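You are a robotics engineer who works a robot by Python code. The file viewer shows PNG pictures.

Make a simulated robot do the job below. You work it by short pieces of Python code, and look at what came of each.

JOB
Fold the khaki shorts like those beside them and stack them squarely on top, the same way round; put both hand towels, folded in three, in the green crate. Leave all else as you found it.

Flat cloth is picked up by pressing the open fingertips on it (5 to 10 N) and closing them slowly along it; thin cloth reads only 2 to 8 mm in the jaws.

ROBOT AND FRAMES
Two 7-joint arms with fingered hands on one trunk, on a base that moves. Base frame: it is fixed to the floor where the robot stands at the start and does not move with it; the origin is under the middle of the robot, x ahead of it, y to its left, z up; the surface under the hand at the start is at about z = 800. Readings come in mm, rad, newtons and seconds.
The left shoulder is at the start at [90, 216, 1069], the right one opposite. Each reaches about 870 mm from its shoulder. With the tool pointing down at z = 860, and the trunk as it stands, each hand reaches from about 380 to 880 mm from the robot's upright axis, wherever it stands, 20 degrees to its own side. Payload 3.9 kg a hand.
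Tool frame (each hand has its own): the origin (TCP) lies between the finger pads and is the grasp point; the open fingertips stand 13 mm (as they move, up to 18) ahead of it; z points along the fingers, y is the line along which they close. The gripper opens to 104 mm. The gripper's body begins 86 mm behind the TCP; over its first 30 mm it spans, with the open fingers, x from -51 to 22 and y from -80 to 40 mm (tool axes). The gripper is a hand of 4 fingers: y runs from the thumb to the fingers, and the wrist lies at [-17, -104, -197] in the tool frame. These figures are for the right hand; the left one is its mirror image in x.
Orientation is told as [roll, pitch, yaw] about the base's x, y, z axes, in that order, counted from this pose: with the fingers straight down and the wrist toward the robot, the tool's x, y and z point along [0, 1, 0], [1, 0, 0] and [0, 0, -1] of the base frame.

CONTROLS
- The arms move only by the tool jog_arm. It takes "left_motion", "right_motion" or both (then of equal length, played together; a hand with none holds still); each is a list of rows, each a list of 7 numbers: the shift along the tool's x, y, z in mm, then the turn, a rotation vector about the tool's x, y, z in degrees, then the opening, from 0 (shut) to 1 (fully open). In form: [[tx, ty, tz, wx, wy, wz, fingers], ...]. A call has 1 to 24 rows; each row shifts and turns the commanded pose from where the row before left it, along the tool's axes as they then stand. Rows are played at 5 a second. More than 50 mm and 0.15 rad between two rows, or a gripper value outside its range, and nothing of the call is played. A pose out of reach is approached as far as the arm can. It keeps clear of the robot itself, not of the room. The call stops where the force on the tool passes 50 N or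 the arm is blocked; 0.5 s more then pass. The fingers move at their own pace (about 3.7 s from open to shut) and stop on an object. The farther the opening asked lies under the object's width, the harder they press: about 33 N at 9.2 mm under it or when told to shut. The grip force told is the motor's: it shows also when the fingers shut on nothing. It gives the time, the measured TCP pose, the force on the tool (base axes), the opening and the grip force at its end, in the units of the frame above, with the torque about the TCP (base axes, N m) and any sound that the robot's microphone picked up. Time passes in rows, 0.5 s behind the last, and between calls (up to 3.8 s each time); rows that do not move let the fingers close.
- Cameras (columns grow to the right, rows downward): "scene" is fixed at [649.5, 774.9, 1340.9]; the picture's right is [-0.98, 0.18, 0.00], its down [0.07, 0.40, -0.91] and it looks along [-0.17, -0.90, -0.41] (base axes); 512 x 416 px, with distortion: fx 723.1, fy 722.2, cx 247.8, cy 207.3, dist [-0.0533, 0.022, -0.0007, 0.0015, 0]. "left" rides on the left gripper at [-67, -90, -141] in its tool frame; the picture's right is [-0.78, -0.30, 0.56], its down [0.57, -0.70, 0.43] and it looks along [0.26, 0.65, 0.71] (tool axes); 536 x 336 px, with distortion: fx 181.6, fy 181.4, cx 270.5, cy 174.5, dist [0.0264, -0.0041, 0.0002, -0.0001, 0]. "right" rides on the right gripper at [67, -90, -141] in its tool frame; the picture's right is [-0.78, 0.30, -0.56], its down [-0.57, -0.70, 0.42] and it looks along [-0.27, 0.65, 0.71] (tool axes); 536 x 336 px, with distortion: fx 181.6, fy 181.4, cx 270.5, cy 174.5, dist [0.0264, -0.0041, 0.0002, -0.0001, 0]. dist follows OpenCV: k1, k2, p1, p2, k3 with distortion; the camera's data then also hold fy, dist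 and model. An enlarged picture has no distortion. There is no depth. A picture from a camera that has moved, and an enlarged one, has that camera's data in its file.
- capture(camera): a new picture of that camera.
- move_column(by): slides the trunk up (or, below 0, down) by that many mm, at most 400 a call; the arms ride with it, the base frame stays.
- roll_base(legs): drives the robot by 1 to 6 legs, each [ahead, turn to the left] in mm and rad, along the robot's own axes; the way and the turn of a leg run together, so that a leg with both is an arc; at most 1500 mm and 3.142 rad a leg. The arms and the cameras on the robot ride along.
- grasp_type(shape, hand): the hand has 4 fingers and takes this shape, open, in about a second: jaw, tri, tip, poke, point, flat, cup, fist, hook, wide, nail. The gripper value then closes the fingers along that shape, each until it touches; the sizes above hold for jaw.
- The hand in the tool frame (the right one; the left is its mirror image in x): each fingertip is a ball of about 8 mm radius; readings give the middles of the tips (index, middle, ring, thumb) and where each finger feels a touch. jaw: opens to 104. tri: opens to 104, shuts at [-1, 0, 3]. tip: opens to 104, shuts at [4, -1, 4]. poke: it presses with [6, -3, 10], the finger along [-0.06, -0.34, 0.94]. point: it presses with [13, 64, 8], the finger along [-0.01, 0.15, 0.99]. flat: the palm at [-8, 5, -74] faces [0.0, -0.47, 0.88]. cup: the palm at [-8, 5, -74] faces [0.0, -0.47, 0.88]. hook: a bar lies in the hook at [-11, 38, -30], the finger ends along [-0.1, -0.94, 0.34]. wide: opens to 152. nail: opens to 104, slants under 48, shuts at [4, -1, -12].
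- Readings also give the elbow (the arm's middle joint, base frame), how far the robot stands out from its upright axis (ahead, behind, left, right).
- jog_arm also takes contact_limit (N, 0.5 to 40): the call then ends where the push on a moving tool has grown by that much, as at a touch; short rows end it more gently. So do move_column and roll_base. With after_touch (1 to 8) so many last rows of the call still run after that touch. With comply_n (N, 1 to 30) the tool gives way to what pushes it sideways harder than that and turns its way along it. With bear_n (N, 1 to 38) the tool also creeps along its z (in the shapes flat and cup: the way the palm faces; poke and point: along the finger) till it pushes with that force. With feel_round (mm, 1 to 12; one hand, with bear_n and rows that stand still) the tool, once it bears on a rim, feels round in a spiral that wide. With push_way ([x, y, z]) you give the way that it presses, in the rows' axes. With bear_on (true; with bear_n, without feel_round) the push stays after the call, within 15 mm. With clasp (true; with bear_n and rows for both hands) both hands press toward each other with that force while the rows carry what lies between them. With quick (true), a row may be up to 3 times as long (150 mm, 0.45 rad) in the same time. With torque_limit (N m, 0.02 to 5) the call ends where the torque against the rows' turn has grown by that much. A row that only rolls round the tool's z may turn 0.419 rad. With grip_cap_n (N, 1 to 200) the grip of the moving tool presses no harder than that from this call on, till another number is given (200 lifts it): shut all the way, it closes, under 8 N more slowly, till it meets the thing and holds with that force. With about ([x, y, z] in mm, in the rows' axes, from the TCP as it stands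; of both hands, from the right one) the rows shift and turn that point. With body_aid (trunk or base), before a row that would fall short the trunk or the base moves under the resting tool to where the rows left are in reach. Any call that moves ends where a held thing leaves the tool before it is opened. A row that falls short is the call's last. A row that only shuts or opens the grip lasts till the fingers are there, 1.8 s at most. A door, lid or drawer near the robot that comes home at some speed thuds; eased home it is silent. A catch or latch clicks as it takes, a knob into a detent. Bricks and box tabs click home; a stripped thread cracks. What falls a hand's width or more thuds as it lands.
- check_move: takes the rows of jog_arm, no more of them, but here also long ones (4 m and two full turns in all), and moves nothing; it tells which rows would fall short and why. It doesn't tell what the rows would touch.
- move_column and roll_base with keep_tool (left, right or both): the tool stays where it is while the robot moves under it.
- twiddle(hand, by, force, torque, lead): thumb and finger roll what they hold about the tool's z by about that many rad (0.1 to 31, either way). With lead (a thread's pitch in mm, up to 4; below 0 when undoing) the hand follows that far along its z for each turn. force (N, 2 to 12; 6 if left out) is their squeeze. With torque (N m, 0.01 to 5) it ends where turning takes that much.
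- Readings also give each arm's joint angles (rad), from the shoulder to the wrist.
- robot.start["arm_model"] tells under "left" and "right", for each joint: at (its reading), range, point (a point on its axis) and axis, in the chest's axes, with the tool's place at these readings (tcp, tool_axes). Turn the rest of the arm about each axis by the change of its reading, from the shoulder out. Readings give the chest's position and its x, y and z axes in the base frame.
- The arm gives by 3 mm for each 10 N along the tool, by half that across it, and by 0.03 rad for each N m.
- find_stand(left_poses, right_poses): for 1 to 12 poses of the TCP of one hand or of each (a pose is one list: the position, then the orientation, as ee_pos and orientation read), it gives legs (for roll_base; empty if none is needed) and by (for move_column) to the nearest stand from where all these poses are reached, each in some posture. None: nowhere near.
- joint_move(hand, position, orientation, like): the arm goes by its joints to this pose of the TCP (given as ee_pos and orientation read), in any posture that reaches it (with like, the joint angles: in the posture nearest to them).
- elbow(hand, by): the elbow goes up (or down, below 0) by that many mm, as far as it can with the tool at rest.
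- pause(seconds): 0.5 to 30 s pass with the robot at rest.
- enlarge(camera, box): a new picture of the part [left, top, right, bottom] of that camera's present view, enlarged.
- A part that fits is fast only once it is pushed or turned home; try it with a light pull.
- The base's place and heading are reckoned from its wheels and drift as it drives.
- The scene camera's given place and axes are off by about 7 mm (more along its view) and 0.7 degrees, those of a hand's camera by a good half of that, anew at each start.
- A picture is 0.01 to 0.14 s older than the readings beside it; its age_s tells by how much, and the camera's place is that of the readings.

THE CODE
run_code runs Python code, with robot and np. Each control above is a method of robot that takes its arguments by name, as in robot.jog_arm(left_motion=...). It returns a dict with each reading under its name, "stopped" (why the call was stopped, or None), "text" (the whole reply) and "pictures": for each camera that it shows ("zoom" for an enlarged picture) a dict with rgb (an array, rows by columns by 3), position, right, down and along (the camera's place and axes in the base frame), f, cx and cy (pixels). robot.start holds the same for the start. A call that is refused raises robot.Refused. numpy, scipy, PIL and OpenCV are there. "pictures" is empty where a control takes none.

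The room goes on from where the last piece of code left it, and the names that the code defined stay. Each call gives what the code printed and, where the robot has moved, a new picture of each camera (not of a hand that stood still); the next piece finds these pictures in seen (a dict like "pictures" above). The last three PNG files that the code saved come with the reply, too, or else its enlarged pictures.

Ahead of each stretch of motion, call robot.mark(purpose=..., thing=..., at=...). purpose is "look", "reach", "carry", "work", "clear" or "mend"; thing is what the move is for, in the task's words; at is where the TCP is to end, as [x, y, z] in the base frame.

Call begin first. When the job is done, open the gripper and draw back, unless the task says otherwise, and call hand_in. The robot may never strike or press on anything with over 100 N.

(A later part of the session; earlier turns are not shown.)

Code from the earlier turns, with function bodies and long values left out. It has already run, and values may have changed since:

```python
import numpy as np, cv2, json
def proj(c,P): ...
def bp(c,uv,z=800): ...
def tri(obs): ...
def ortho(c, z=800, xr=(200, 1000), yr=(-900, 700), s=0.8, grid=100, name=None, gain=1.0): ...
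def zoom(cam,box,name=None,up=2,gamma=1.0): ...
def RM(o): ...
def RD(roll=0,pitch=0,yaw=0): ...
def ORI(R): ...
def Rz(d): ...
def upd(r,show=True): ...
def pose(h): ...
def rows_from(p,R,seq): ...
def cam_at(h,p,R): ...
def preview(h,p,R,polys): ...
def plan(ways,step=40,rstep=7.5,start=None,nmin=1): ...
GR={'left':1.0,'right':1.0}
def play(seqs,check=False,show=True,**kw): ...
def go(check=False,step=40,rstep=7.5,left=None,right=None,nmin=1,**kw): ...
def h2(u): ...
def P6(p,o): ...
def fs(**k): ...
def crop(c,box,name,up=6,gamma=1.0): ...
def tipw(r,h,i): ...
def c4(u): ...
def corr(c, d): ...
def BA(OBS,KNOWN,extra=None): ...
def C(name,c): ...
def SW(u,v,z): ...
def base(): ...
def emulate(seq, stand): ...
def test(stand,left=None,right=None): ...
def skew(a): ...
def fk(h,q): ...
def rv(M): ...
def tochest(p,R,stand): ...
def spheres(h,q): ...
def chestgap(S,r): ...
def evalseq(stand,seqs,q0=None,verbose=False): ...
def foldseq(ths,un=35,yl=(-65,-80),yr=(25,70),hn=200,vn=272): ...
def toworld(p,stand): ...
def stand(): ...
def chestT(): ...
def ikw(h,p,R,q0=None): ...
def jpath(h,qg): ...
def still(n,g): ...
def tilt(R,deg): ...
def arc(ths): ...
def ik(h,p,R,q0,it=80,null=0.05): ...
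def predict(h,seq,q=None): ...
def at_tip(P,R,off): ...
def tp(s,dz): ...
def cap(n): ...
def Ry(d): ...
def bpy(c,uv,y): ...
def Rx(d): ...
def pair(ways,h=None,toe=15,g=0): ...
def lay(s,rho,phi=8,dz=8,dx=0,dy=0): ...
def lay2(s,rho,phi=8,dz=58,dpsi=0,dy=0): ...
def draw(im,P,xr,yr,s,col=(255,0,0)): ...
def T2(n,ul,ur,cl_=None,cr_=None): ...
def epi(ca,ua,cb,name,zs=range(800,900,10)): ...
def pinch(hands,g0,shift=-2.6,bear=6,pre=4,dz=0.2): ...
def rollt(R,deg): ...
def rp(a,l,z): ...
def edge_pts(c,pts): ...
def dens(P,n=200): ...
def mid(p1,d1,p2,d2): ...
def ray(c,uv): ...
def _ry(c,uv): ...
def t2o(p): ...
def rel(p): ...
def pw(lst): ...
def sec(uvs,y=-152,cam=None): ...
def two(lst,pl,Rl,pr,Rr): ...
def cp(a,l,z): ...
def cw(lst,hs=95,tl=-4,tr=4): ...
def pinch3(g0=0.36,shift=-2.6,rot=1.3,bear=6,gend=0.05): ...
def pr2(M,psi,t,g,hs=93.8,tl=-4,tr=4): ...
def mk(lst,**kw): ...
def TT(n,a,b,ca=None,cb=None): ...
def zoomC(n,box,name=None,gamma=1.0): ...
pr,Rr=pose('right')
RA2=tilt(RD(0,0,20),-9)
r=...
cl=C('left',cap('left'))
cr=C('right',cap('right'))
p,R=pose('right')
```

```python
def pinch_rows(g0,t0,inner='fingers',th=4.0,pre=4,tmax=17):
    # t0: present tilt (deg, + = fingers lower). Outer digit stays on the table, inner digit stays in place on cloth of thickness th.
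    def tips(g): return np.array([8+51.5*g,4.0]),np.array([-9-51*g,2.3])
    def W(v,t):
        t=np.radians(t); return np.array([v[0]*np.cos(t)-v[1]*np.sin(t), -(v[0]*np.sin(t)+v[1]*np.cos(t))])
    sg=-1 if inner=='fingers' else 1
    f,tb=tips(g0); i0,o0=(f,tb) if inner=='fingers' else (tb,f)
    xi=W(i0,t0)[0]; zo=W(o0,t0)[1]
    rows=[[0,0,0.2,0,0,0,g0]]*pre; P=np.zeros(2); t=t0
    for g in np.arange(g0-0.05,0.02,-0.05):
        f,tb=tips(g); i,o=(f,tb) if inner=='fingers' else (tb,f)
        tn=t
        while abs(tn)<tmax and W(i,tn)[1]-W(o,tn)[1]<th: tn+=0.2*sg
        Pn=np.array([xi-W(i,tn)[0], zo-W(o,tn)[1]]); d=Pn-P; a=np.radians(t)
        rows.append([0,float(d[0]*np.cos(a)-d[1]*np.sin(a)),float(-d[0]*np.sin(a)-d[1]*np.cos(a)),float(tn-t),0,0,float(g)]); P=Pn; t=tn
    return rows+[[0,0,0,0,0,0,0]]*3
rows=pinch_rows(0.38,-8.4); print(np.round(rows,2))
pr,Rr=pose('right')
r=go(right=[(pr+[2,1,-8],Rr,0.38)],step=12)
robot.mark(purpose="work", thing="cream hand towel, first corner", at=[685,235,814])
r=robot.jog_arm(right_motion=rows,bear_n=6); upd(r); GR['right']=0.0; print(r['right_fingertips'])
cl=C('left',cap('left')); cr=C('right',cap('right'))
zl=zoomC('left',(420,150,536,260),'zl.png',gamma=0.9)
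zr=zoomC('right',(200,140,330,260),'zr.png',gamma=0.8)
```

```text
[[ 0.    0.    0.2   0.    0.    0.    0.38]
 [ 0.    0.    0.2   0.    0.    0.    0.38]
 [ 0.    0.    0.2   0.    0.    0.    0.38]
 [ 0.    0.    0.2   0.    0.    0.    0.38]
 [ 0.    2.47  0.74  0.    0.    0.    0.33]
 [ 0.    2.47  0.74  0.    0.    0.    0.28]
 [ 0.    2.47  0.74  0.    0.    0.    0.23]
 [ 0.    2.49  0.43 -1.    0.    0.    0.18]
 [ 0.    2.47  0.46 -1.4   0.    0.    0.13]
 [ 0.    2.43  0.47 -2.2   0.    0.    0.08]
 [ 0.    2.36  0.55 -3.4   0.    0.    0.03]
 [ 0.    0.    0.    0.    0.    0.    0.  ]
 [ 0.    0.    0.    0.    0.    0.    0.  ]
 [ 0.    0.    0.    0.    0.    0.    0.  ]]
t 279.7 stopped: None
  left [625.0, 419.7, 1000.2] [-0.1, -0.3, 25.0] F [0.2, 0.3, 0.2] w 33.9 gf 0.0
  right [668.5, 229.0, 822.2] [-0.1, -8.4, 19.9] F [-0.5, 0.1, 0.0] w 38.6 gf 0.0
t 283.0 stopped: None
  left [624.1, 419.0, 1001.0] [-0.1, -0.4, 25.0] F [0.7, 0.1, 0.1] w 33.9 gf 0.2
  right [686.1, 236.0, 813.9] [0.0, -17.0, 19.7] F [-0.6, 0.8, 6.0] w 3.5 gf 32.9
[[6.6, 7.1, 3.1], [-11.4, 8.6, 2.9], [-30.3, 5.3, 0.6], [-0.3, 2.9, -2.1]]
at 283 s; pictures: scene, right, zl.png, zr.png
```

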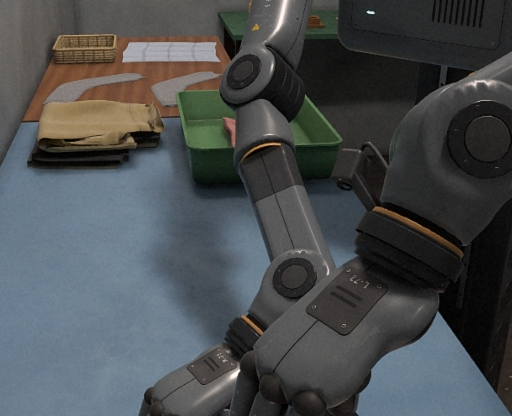

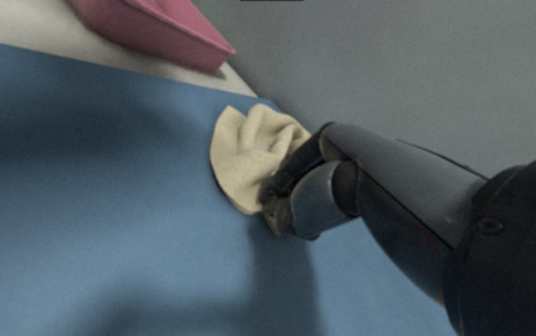

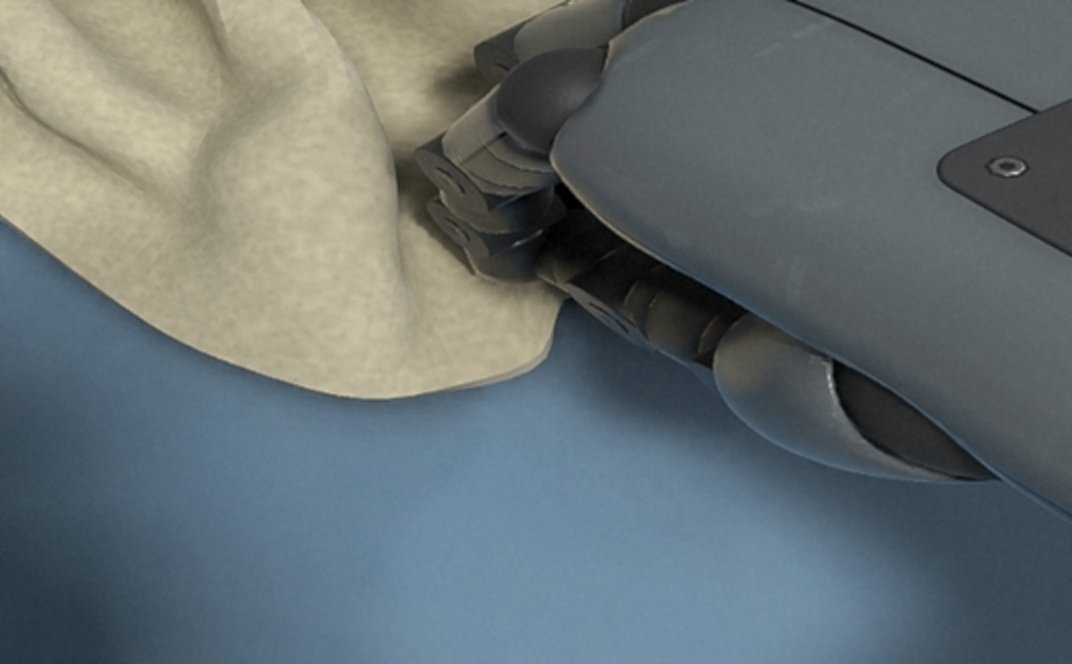

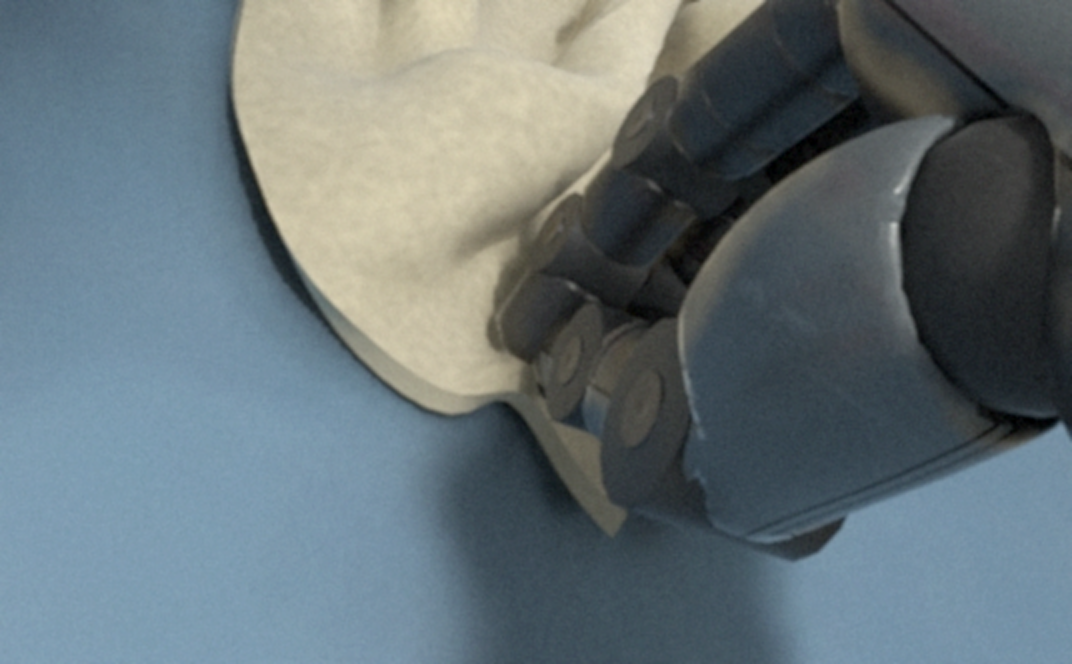

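```python
robot.mark(purpose="mend", thing="cream hand towel, first corner", at=[690,231,828])
RA3=tilt(RD(0,0,18),-2.5)
r=go(right=[(np.array([686,235,823.]),tilt(RD(0,0,20),-13),0.1),(np.array([688,233,828.]),tilt(RD(0,0,19),-7),0.22),(np.array([690,231,827.]),RA3,0.31)],step=4,rstep=3)
cl=C('left',cap('left')); cr=C('right',cap('right'))
p,R=pose('right'); print((np.array(r['right_fingertips'])@R.T+p).round(0))
o=ortho(cr,806,(600,760),(160,340),4,20,'or.png',1.0)
zl=zoomC('left',(420,150,536,260),'zl.png',gamma=0.9)
zr=zoomC('right',(200,140,330,260),'zr.png',gamma=0.8)
```

```text
t 284.7 stopped: None
  left [624.6, 419.6, 1000.1] [-0.1, -0.3, 25.0] F [0.8, 0.2, 0.2] w 33.9 gf 0.1
  right [690.8, 229.2, 823.5] [-0.1, -2.2, 17.9] F [-0.6, 0.2, 0.1] w 31.2 gf 0.1
[[711. 245. 821.]
 [718. 226. 820.]
 [723. 206. 824.]
 [667. 222. 820.]]
at 285 s; pictures: scene, right, or.png, zl.png, zr.png
```

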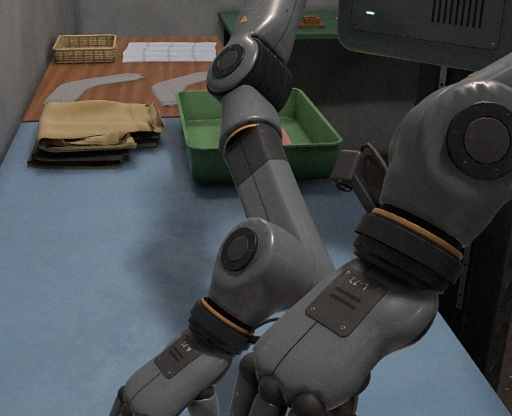

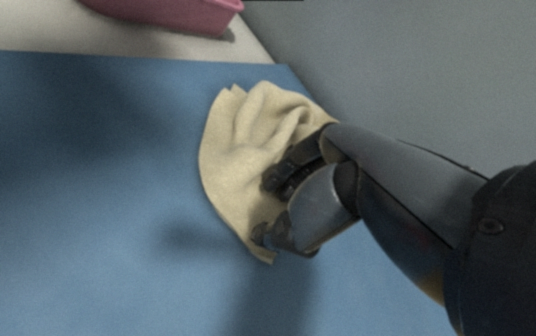

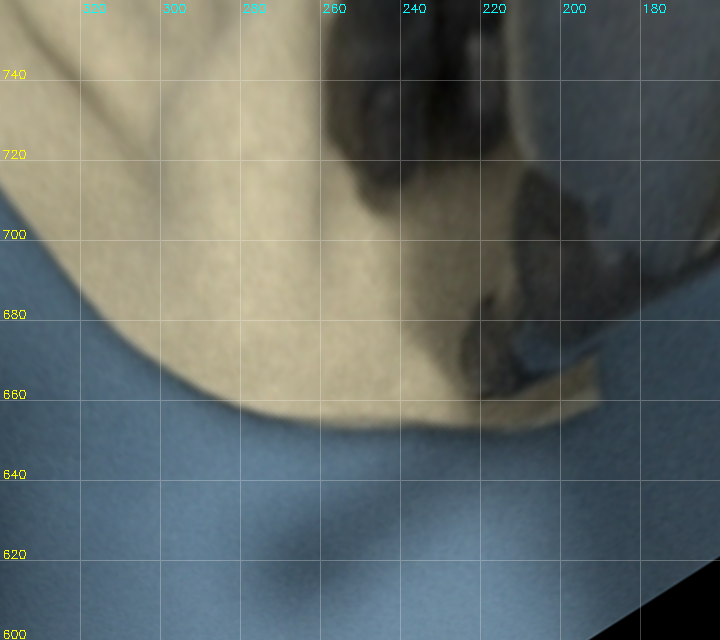

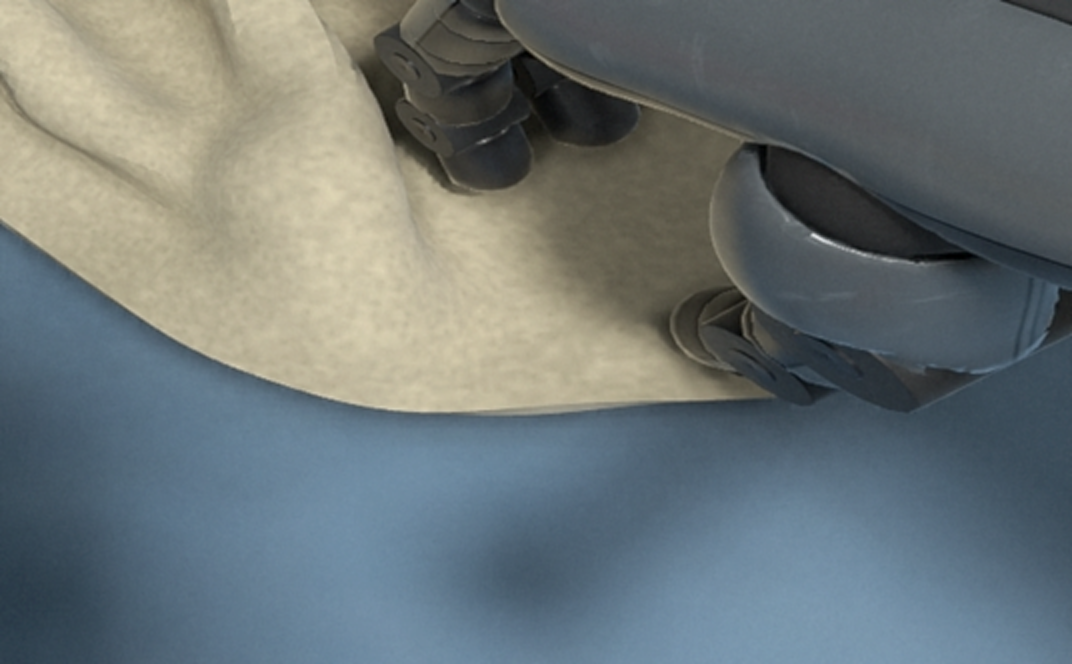

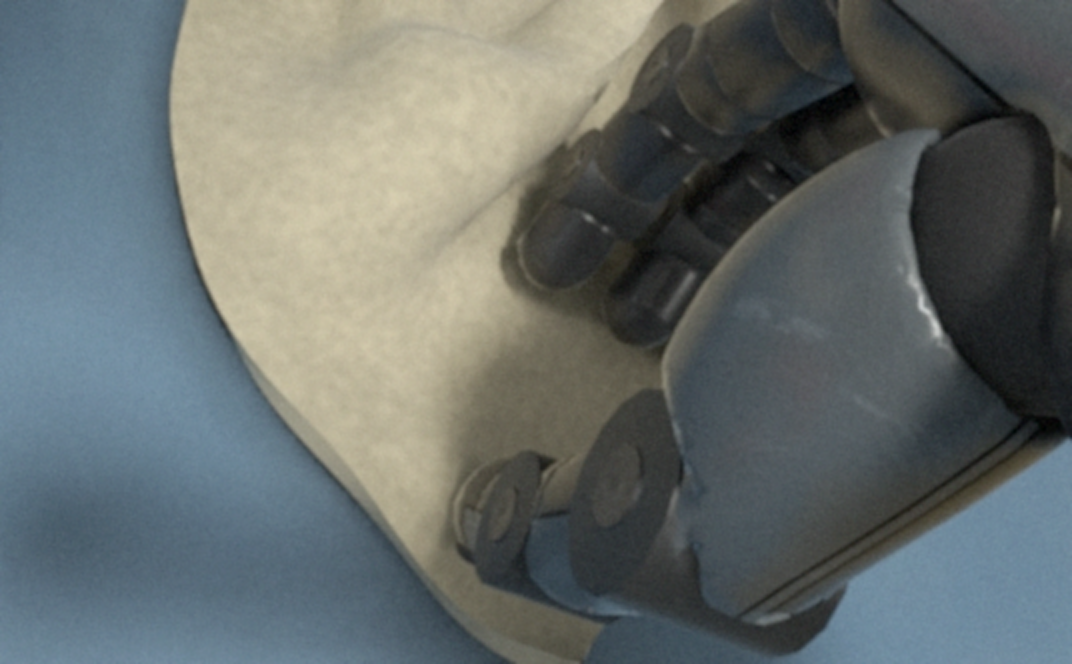

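```python
pr,Rr=pose('right')
r=go(right=[(np.array([683,228,819.]),Rr,0.29)],step=6)
robot.mark(purpose="work", thing="cream hand towel, first corner", at=[690,230,815])
rows=[[0,0,0.2,0,0,0,0.29]]*4+[[0,1.0,0.1,0,0,0,g] for g in (0.25,0.21,0.17,0.13,0.08,0.03)]+[[0,0,0,0,0,0,0]]*3
r=robot.jog_arm(right_motion=rows,bear_n=8); upd(r); GR['right']=0.0; print(r['right_fingertips'])
cl=C('left',cap('left')); cr=C('right',cap('right'))
zl=zoomC('left',(420,150,536,260),'zl.png',gamma=0.8)
zr=zoomC('right',(200,140,330,260),'zr.png',gamma=0.8)
```

```text
t 285.5 stopped: None
  left [624.6, 419.4, 1000.2] [-0.1, -0.3, 25.0] F [0.6, 0.2, 0.2] w 33.9 gf 0.1
  right [683.3, 228.7, 819.3] [-0.1, -2.3, 17.9] F [-0.3, 0.7, 0.5] w 29.6 gf 0.0
t 288.3 stopped: None
  left [623.7, 418.7, 1001.2] [-0.1, -0.4, 25.0] F [0.6, 0.0, -0.4] w 33.9 gf 0.1
  right [687.4, 231.5, 815.4] [0.0, -2.6, 18.0] F [-2.1, -0.8, 8.8] w 9.4 gf 32.8
[[7.5, 11.6, 3.3], [-11.6, 12.1, 2.1], [-30.6, 7.3, 0.5], [0.7, -2.9, -0.9]]
at 288 s; pictures: scene, right, zl.png, zr.png
```

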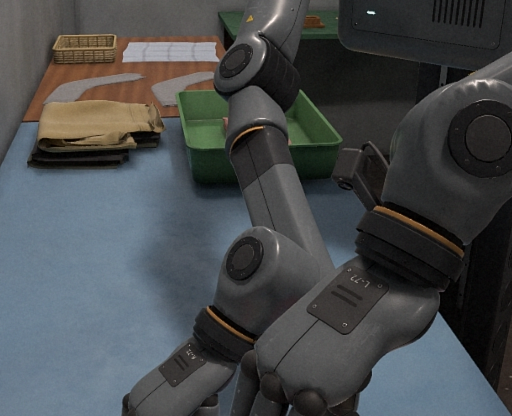

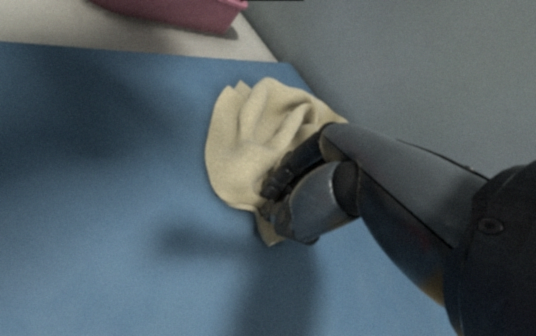

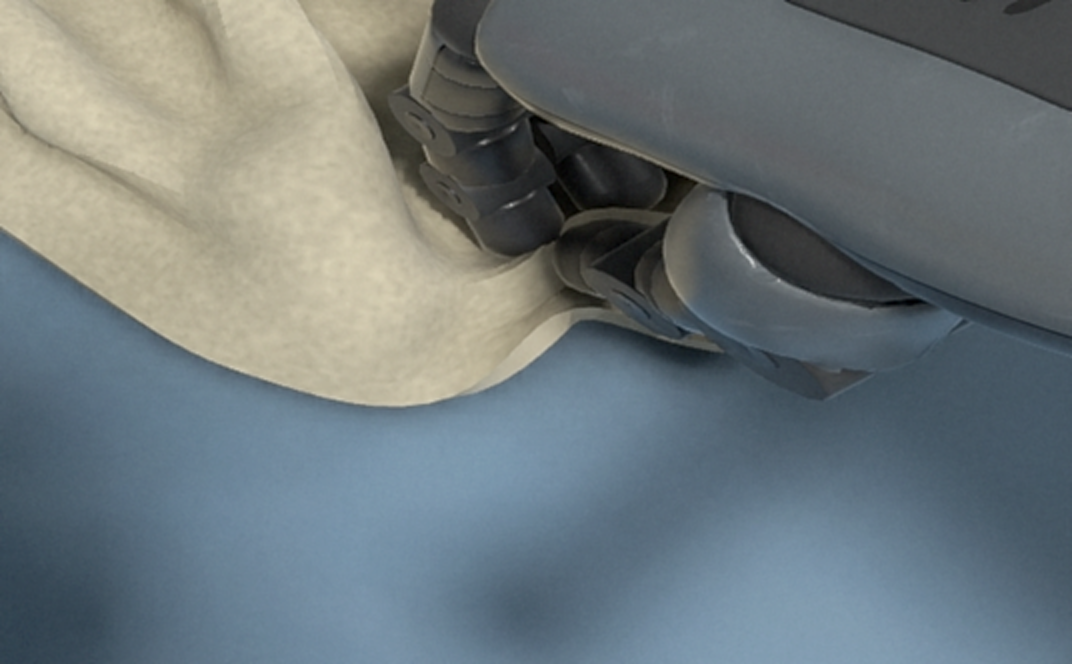

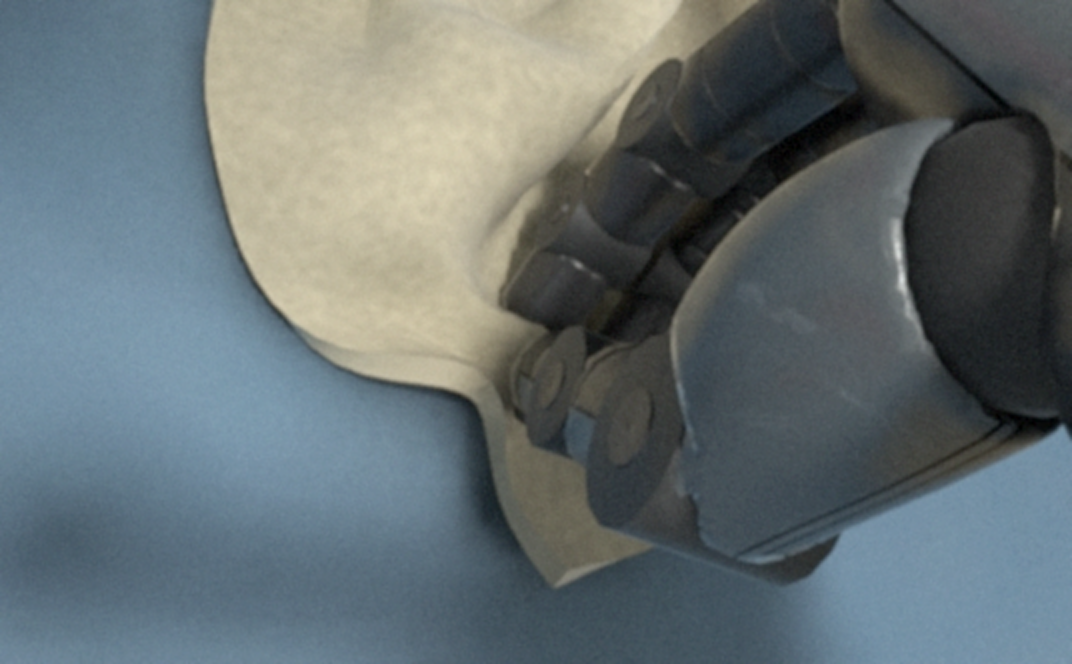

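```python
pr,Rr=pose('right')
robot.mark(purpose="carry", thing="cream hand towel, first corner", at=[625,150,985])
wr=[(pr+[-3,-2,25],Rr,0),(np.array([665,205,915.]),tilt(RD(0,0,20),-6),0),(np.array([625,150,985.]),tilt(RD(0,0,22),-12),0)]
res=go(check=True,right=wr,step=20)
if 'short' not in str(res):
    r=go(right=wr,step=20); print(r['right_fingertips'])
    cl=C('left',cap('left')); cr=C('right',cap('right'))
    zl=zoomC('left',(320,50,536,280),'zl.png',gamma=1.0)
    zr=zoomC('right',(110,70,340,280),'zr.png',gamma=0.9)
```

```text
11 rows; every row is in reach
right fingertips at the last pose, as now bent (base frame): [[636.0, 162.0, 982.0], [643.0, 144.0, 982.0], [646.0, 125.0, 984.0], [624.0, 149.0, 983.0]]
t 291.1 stopped: None
  left [625.2, 419.7, 1000.0] [-0.1, -0.3, 25.0] F [0.5, 0.1, -0.2] w 33.9 gf 0.2
  right [628.1, 149.6, 981.2] [-0.2, -11.4, 21.7] F [-0.3, 0.4, -0.4] w 1.6 gf 33.3
[[8.1, 11.0, 5.5], [-11.5, 11.0, 3.9], [-29.9, 3.2, 0.3], [0.2, -1.9, -0.8]]
at 291 s; pictures: scene, right, zl.png, zr.png
```

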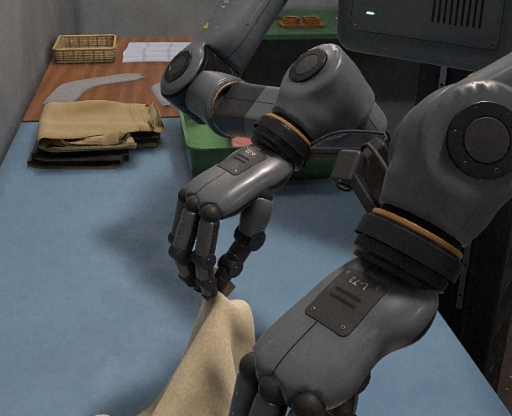

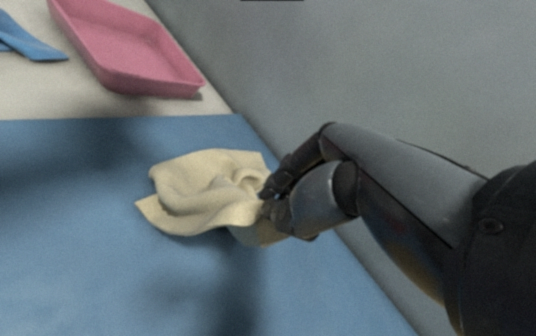

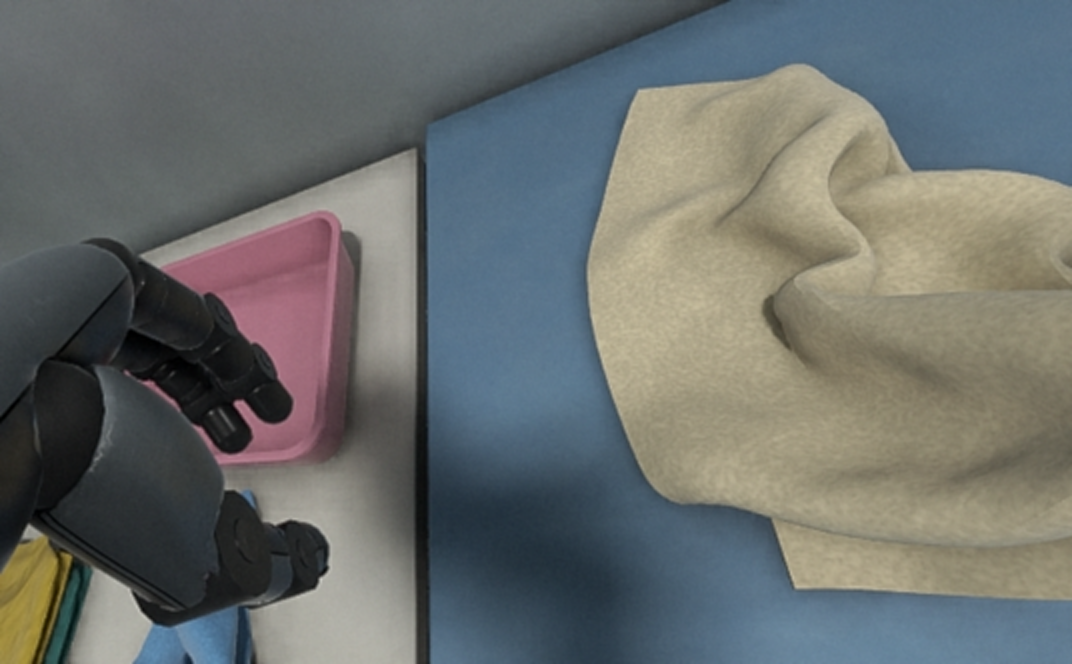

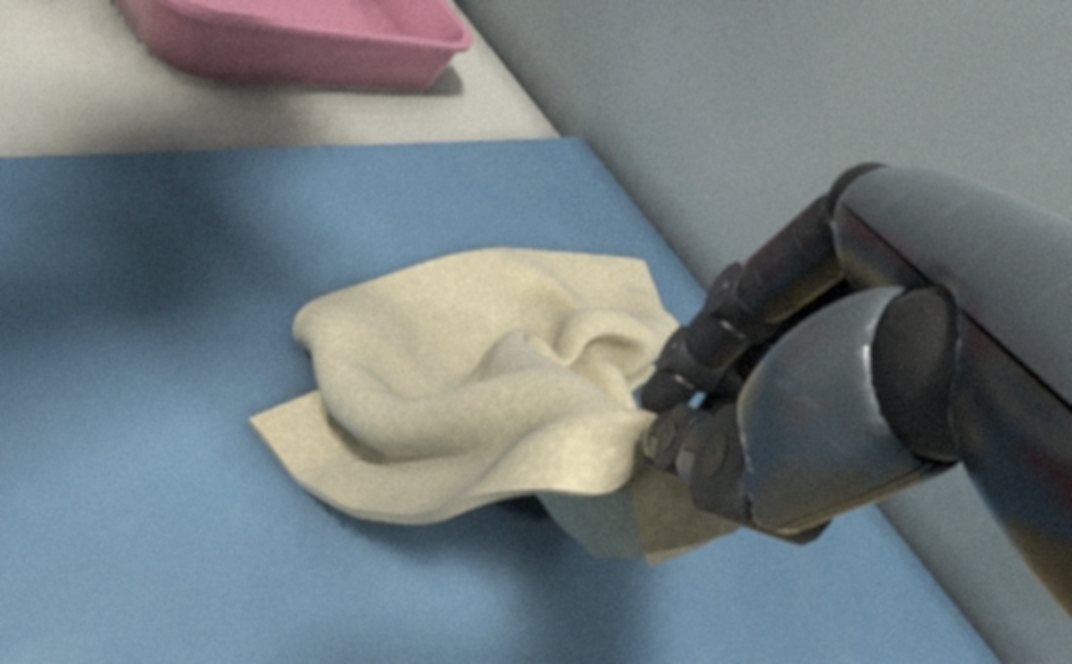

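```python
TT('B',(795,588),(250,421)); 
print(bp(zl,[h2(u) for u in [(795,588),(772,517),(900,593),(1070,600)]],804))
print(bp(zr,[h2(u) for u in [(250,421),(318,391),(275,452),(300,484),(345,510),(420,524)]],804))
o=ortho(cl,804,(620,960),(100,400),2.5,20,'ol.png',1.0);o=ortho(cr,804,(620,960),(100,400),2.5,20,'or.png',1.0)
zl2=zoomC('left',(440,170,536,270),'zl.png',gamma=1.0)
```

```text
B [611.8 272.2 800.1] [3.5 3.5]
[[614.5 271.1 804. ]
 [645.1 269.5 804. ]
 [612.5 239.8 804. ]
 [610.2 197.6 804. ]]
[[607.1 272.2 804. ]
 [639.3 271.7 804. ]
 [606.9 253.7 804. ]
 [606.5 234.9 804. ]
 [614.  213.5 804. ]
 [636.  187.  804. ]]
at 291 s; pictures: ol.png, or.png, zl.png
```

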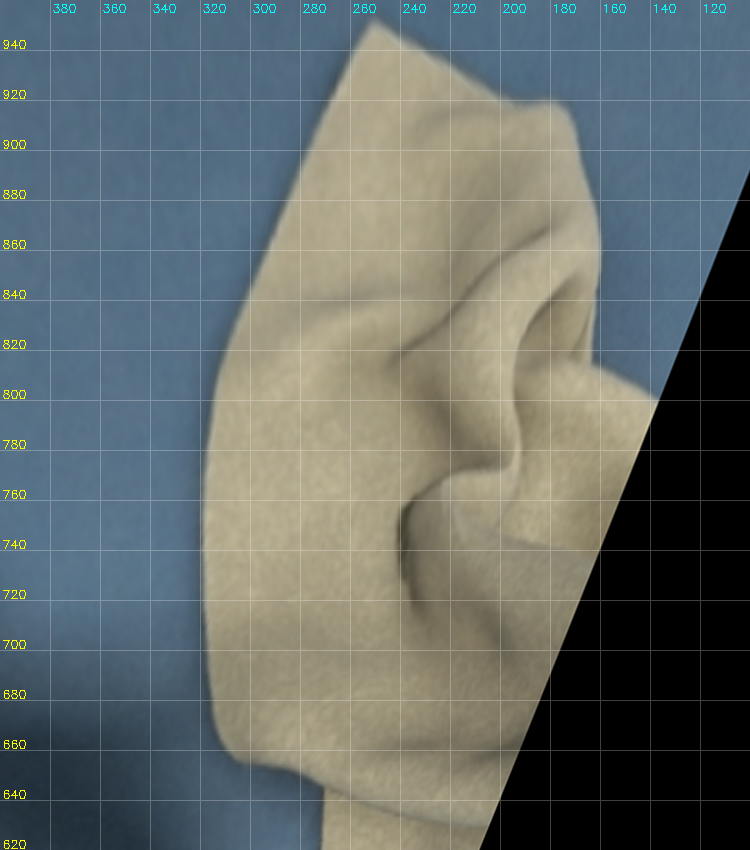

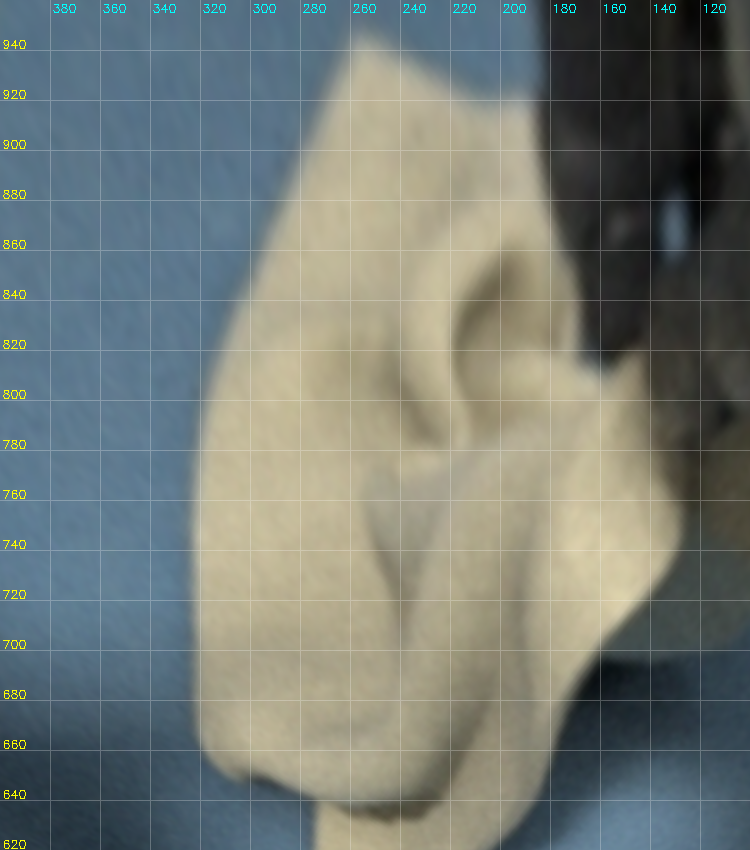

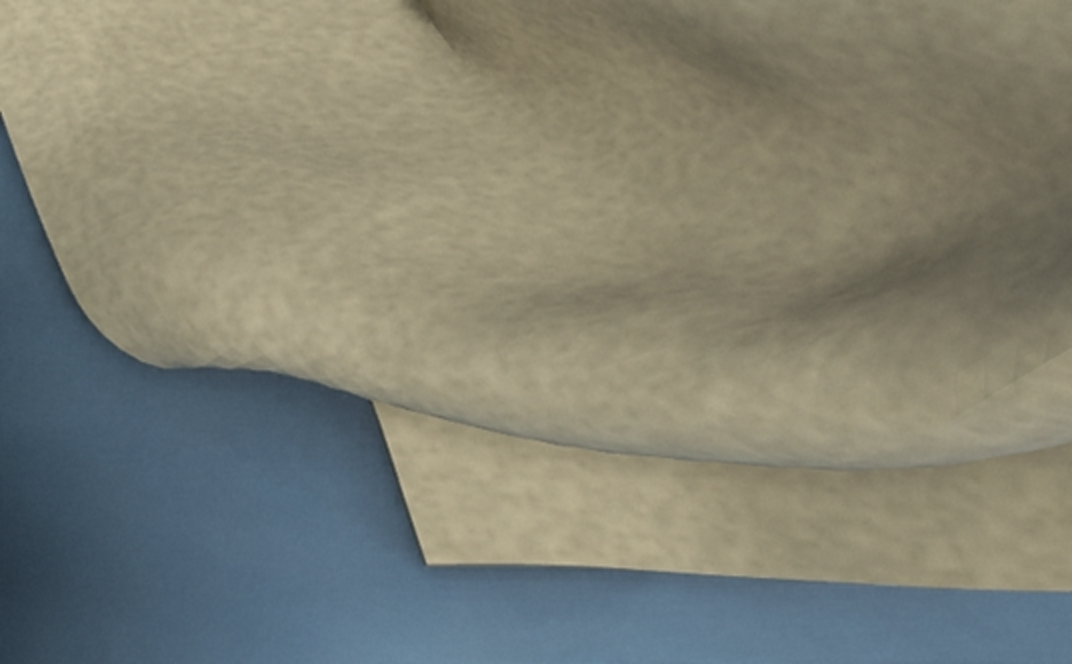

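```python
robot.mark(purpose="reach", thing="cream hand towel, second corner", at=[621,246,817])
RB=tilt(RD(0,0,0),-5)
wl=[(np.array([590,335,915.]),tilt(RD(0,0,12),-3),0.2),(np.array([580,258,845.]),RB,0.06),(np.array([590,247,820.]),RB,0.04)]
res=go(check=True,left=wl,step=30)
if 'short' not in str(res):
    r=go(left=wl,step=30)
    p,R=pose('left'); print((np.array(r['left_fingertips'])@R.T+p).round(0))
    cl=C('left',cap('left')); cr=C('right',cap('right'))
    o=ortho(cl,805,(560,720),(160,340),4,20,'ol.png',1.0)
    zl=zoomC('left',(220,110,380,250),'zl.png',gamma=0.9)
    zr=zoomC('right',(110,130,260,260),'zr.png',gamma=0.9)
```

```text
9 rows; every row is in reach
left fingertips at the last pose, as now bent (base frame): [[616.0, 237.0, 819.0], [616.0, 257.0, 819.0], [615.0, 278.0, 823.0], [563.0, 247.0, 815.0]]
t 293.6 stopped: None
  left [589.7, 246.0, 819.8] [-0.1, -4.9, 0.0] F [0.5, 0.6, 0.0] w 7.8 gf 12.7
  right [628.3, 149.6, 981.4] [-0.2, -11.3, 21.7] F [-0.1, 0.2, -0.5] w 1.6 gf 32.9
[[597. 239. 818.]
 [600. 257. 818.]
 [598. 276. 820.]
 [585. 245. 820.]]
at 294 s; pictures: scene, left, ol.png, zl.png, zr.png
```

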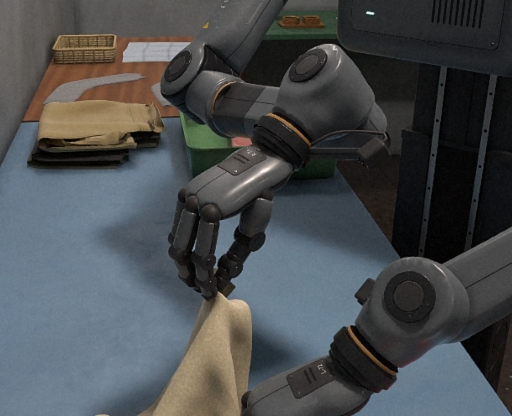

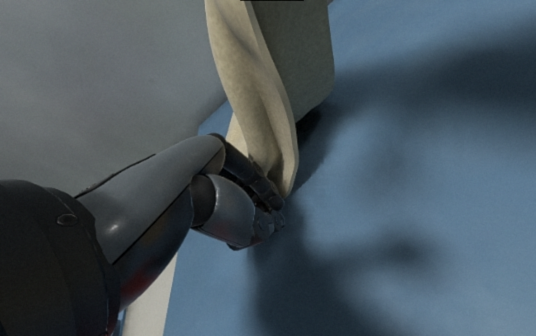

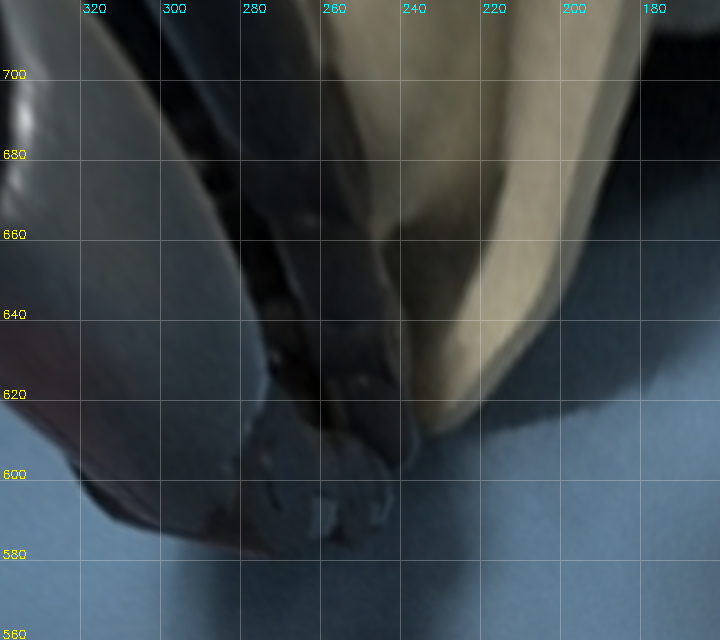

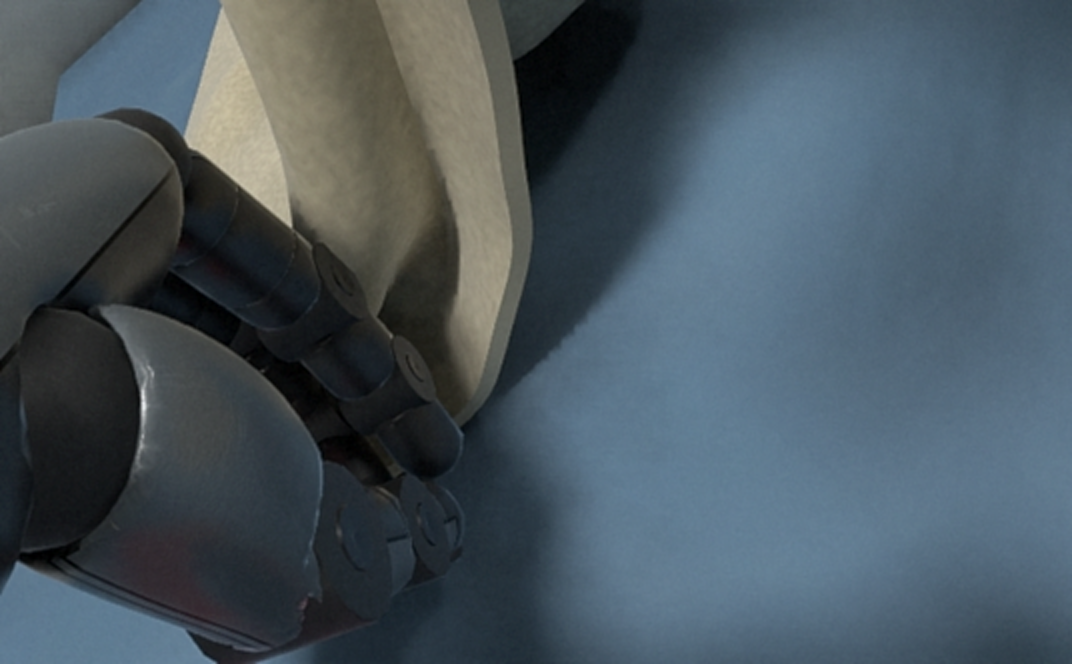

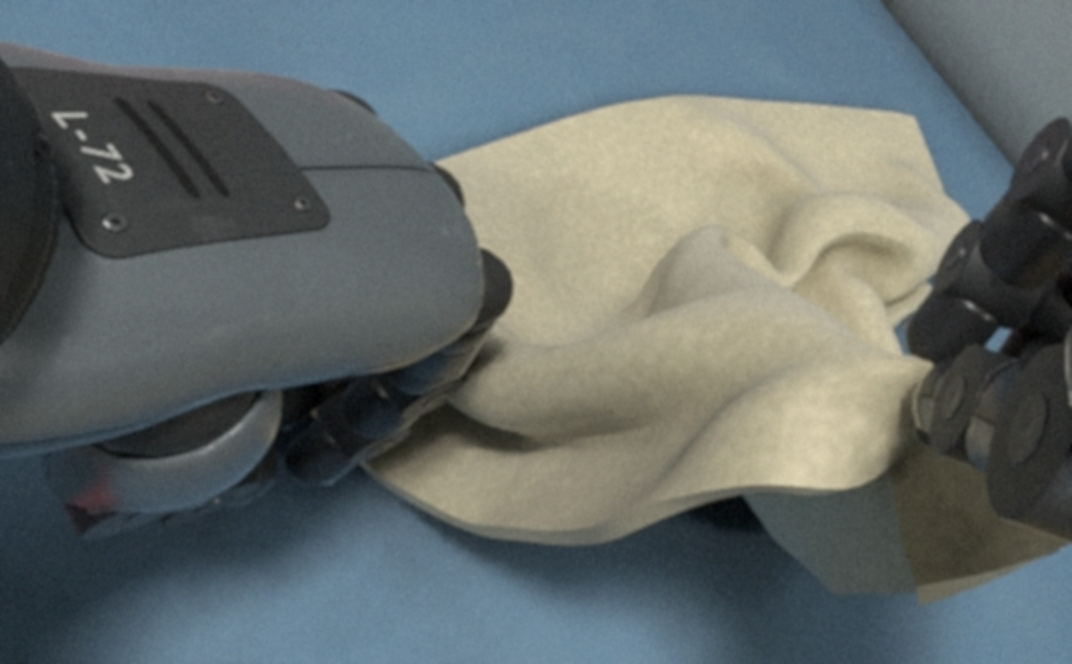

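```python
r=go(left=[(np.array([604,249,820.5]),RB,0.04),(np.array([621,249,819.5]),RB,0.04)],step=8)
p,R=pose('left'); print((np.array(r['left_fingertips'])@R.T+p).round(0))
cl=C('left',cap('left')); cr=C('right',cap('right'))
o=ortho(cl,805,(560,720),(160,340),4,20,'ol.png',1.5)
zl=zoomC('left',(220,140,340,250),'zl.png',gamma=0.7)
zr=zoomC('right',(110,130,260,260),'zr.png',gamma=0.8)
```

```text
t 295.2 stopped: None
  left [620.4, 249.2, 820.1] [-0.1, -5.0, 0.0] F [0.2, 0.2, -0.1] w 3.9 gf 0.1
  right [628.2, 149.7, 981.4] [-0.2, -11.3, 21.7] F [-0.2, 0.4, -0.5] w 1.6 gf 32.8
[[631. 241. 817.]
 [630. 261. 817.]
 [631. 279. 821.]
 [610. 248. 816.]]
at 295 s; pictures: scene, left, ol.png, zl.png, zr.png
```

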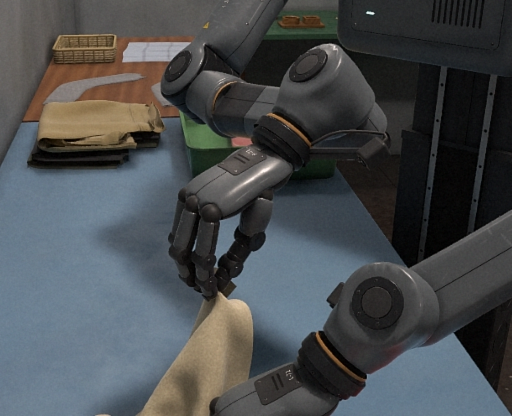

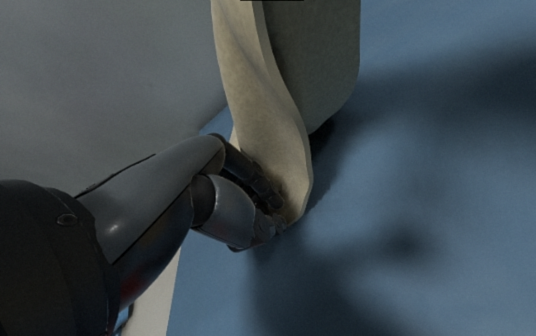

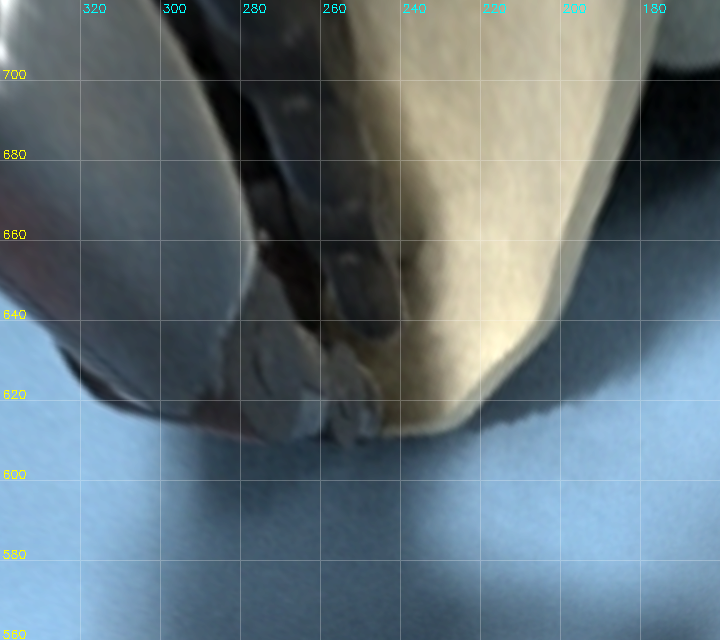

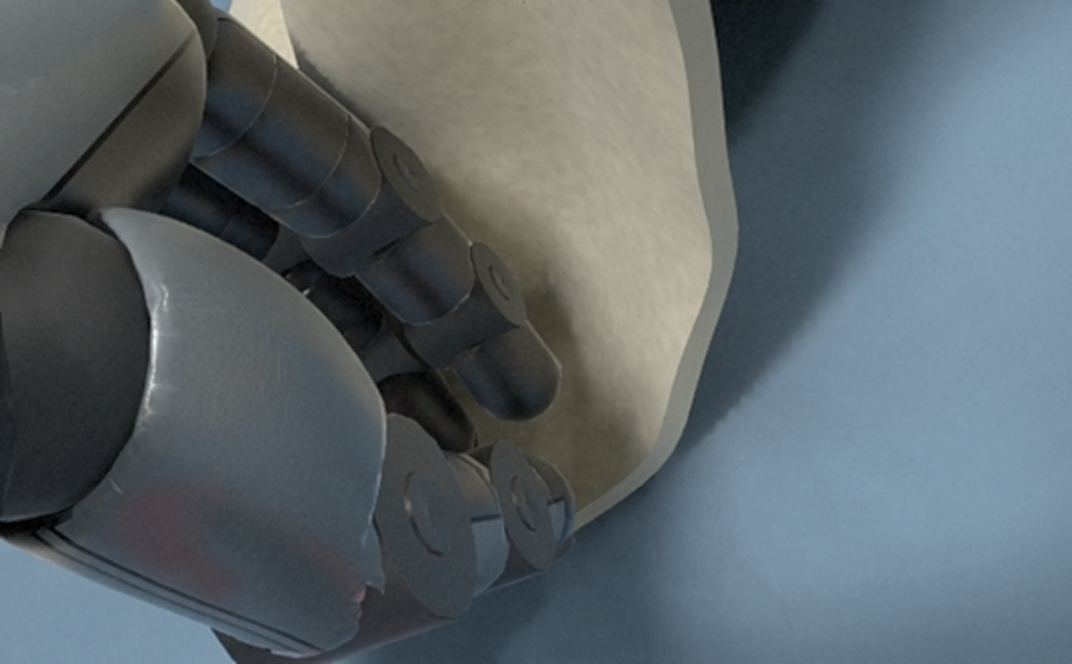

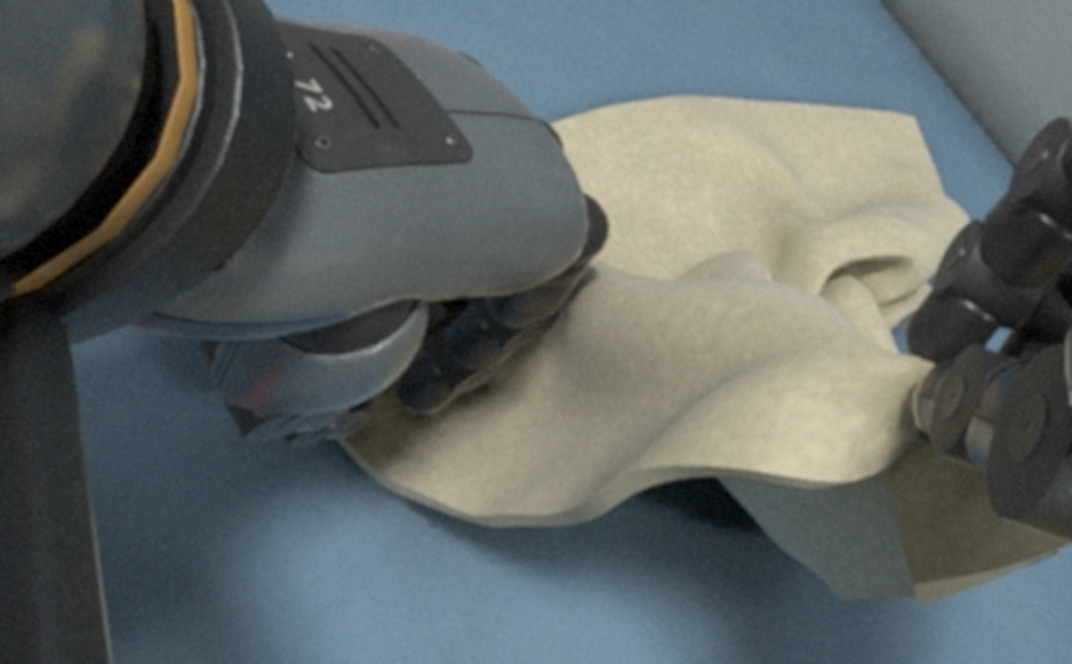

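```python
r=go(left=[(np.array([628,249,818.]),RB,0.09),(np.array([634,249,818.]),tilt(RD(0,0,0),-4),0.19),(np.array([639,249,818.]),tilt(RD(0,0,0),-2.5),0.29)],step=3)
p,R=pose('left'); print((np.array(r['left_fingertips'])@R.T+p).round(0))
cl=C('left',cap('left')); cr=C('right',cap('right'))
o=ortho(cl,805,(560,720),(160,340),4,20,'ol.png',1.5)
zl=zoomC('left',(220,150,340,260),'zl.png',gamma=0.7)
```

```text
t 297.3 stopped: None
  left [639.4, 249.5, 818.4] [0.4, -2.6, 0.0] F [0.3, 0.3, 0.1] w 28.1 gf 0.0
  right [628.2, 149.6, 981.4] [-0.2, -11.3, 21.7] F [-0.5, 0.5, -0.1] w 1.6 gf 33.0
[[663. 241. 815.]
 [663. 261. 815.]
 [663. 280. 820.]
 [616. 250. 815.]]
at 297 s; pictures: scene, left, ol.png, zl.png
```

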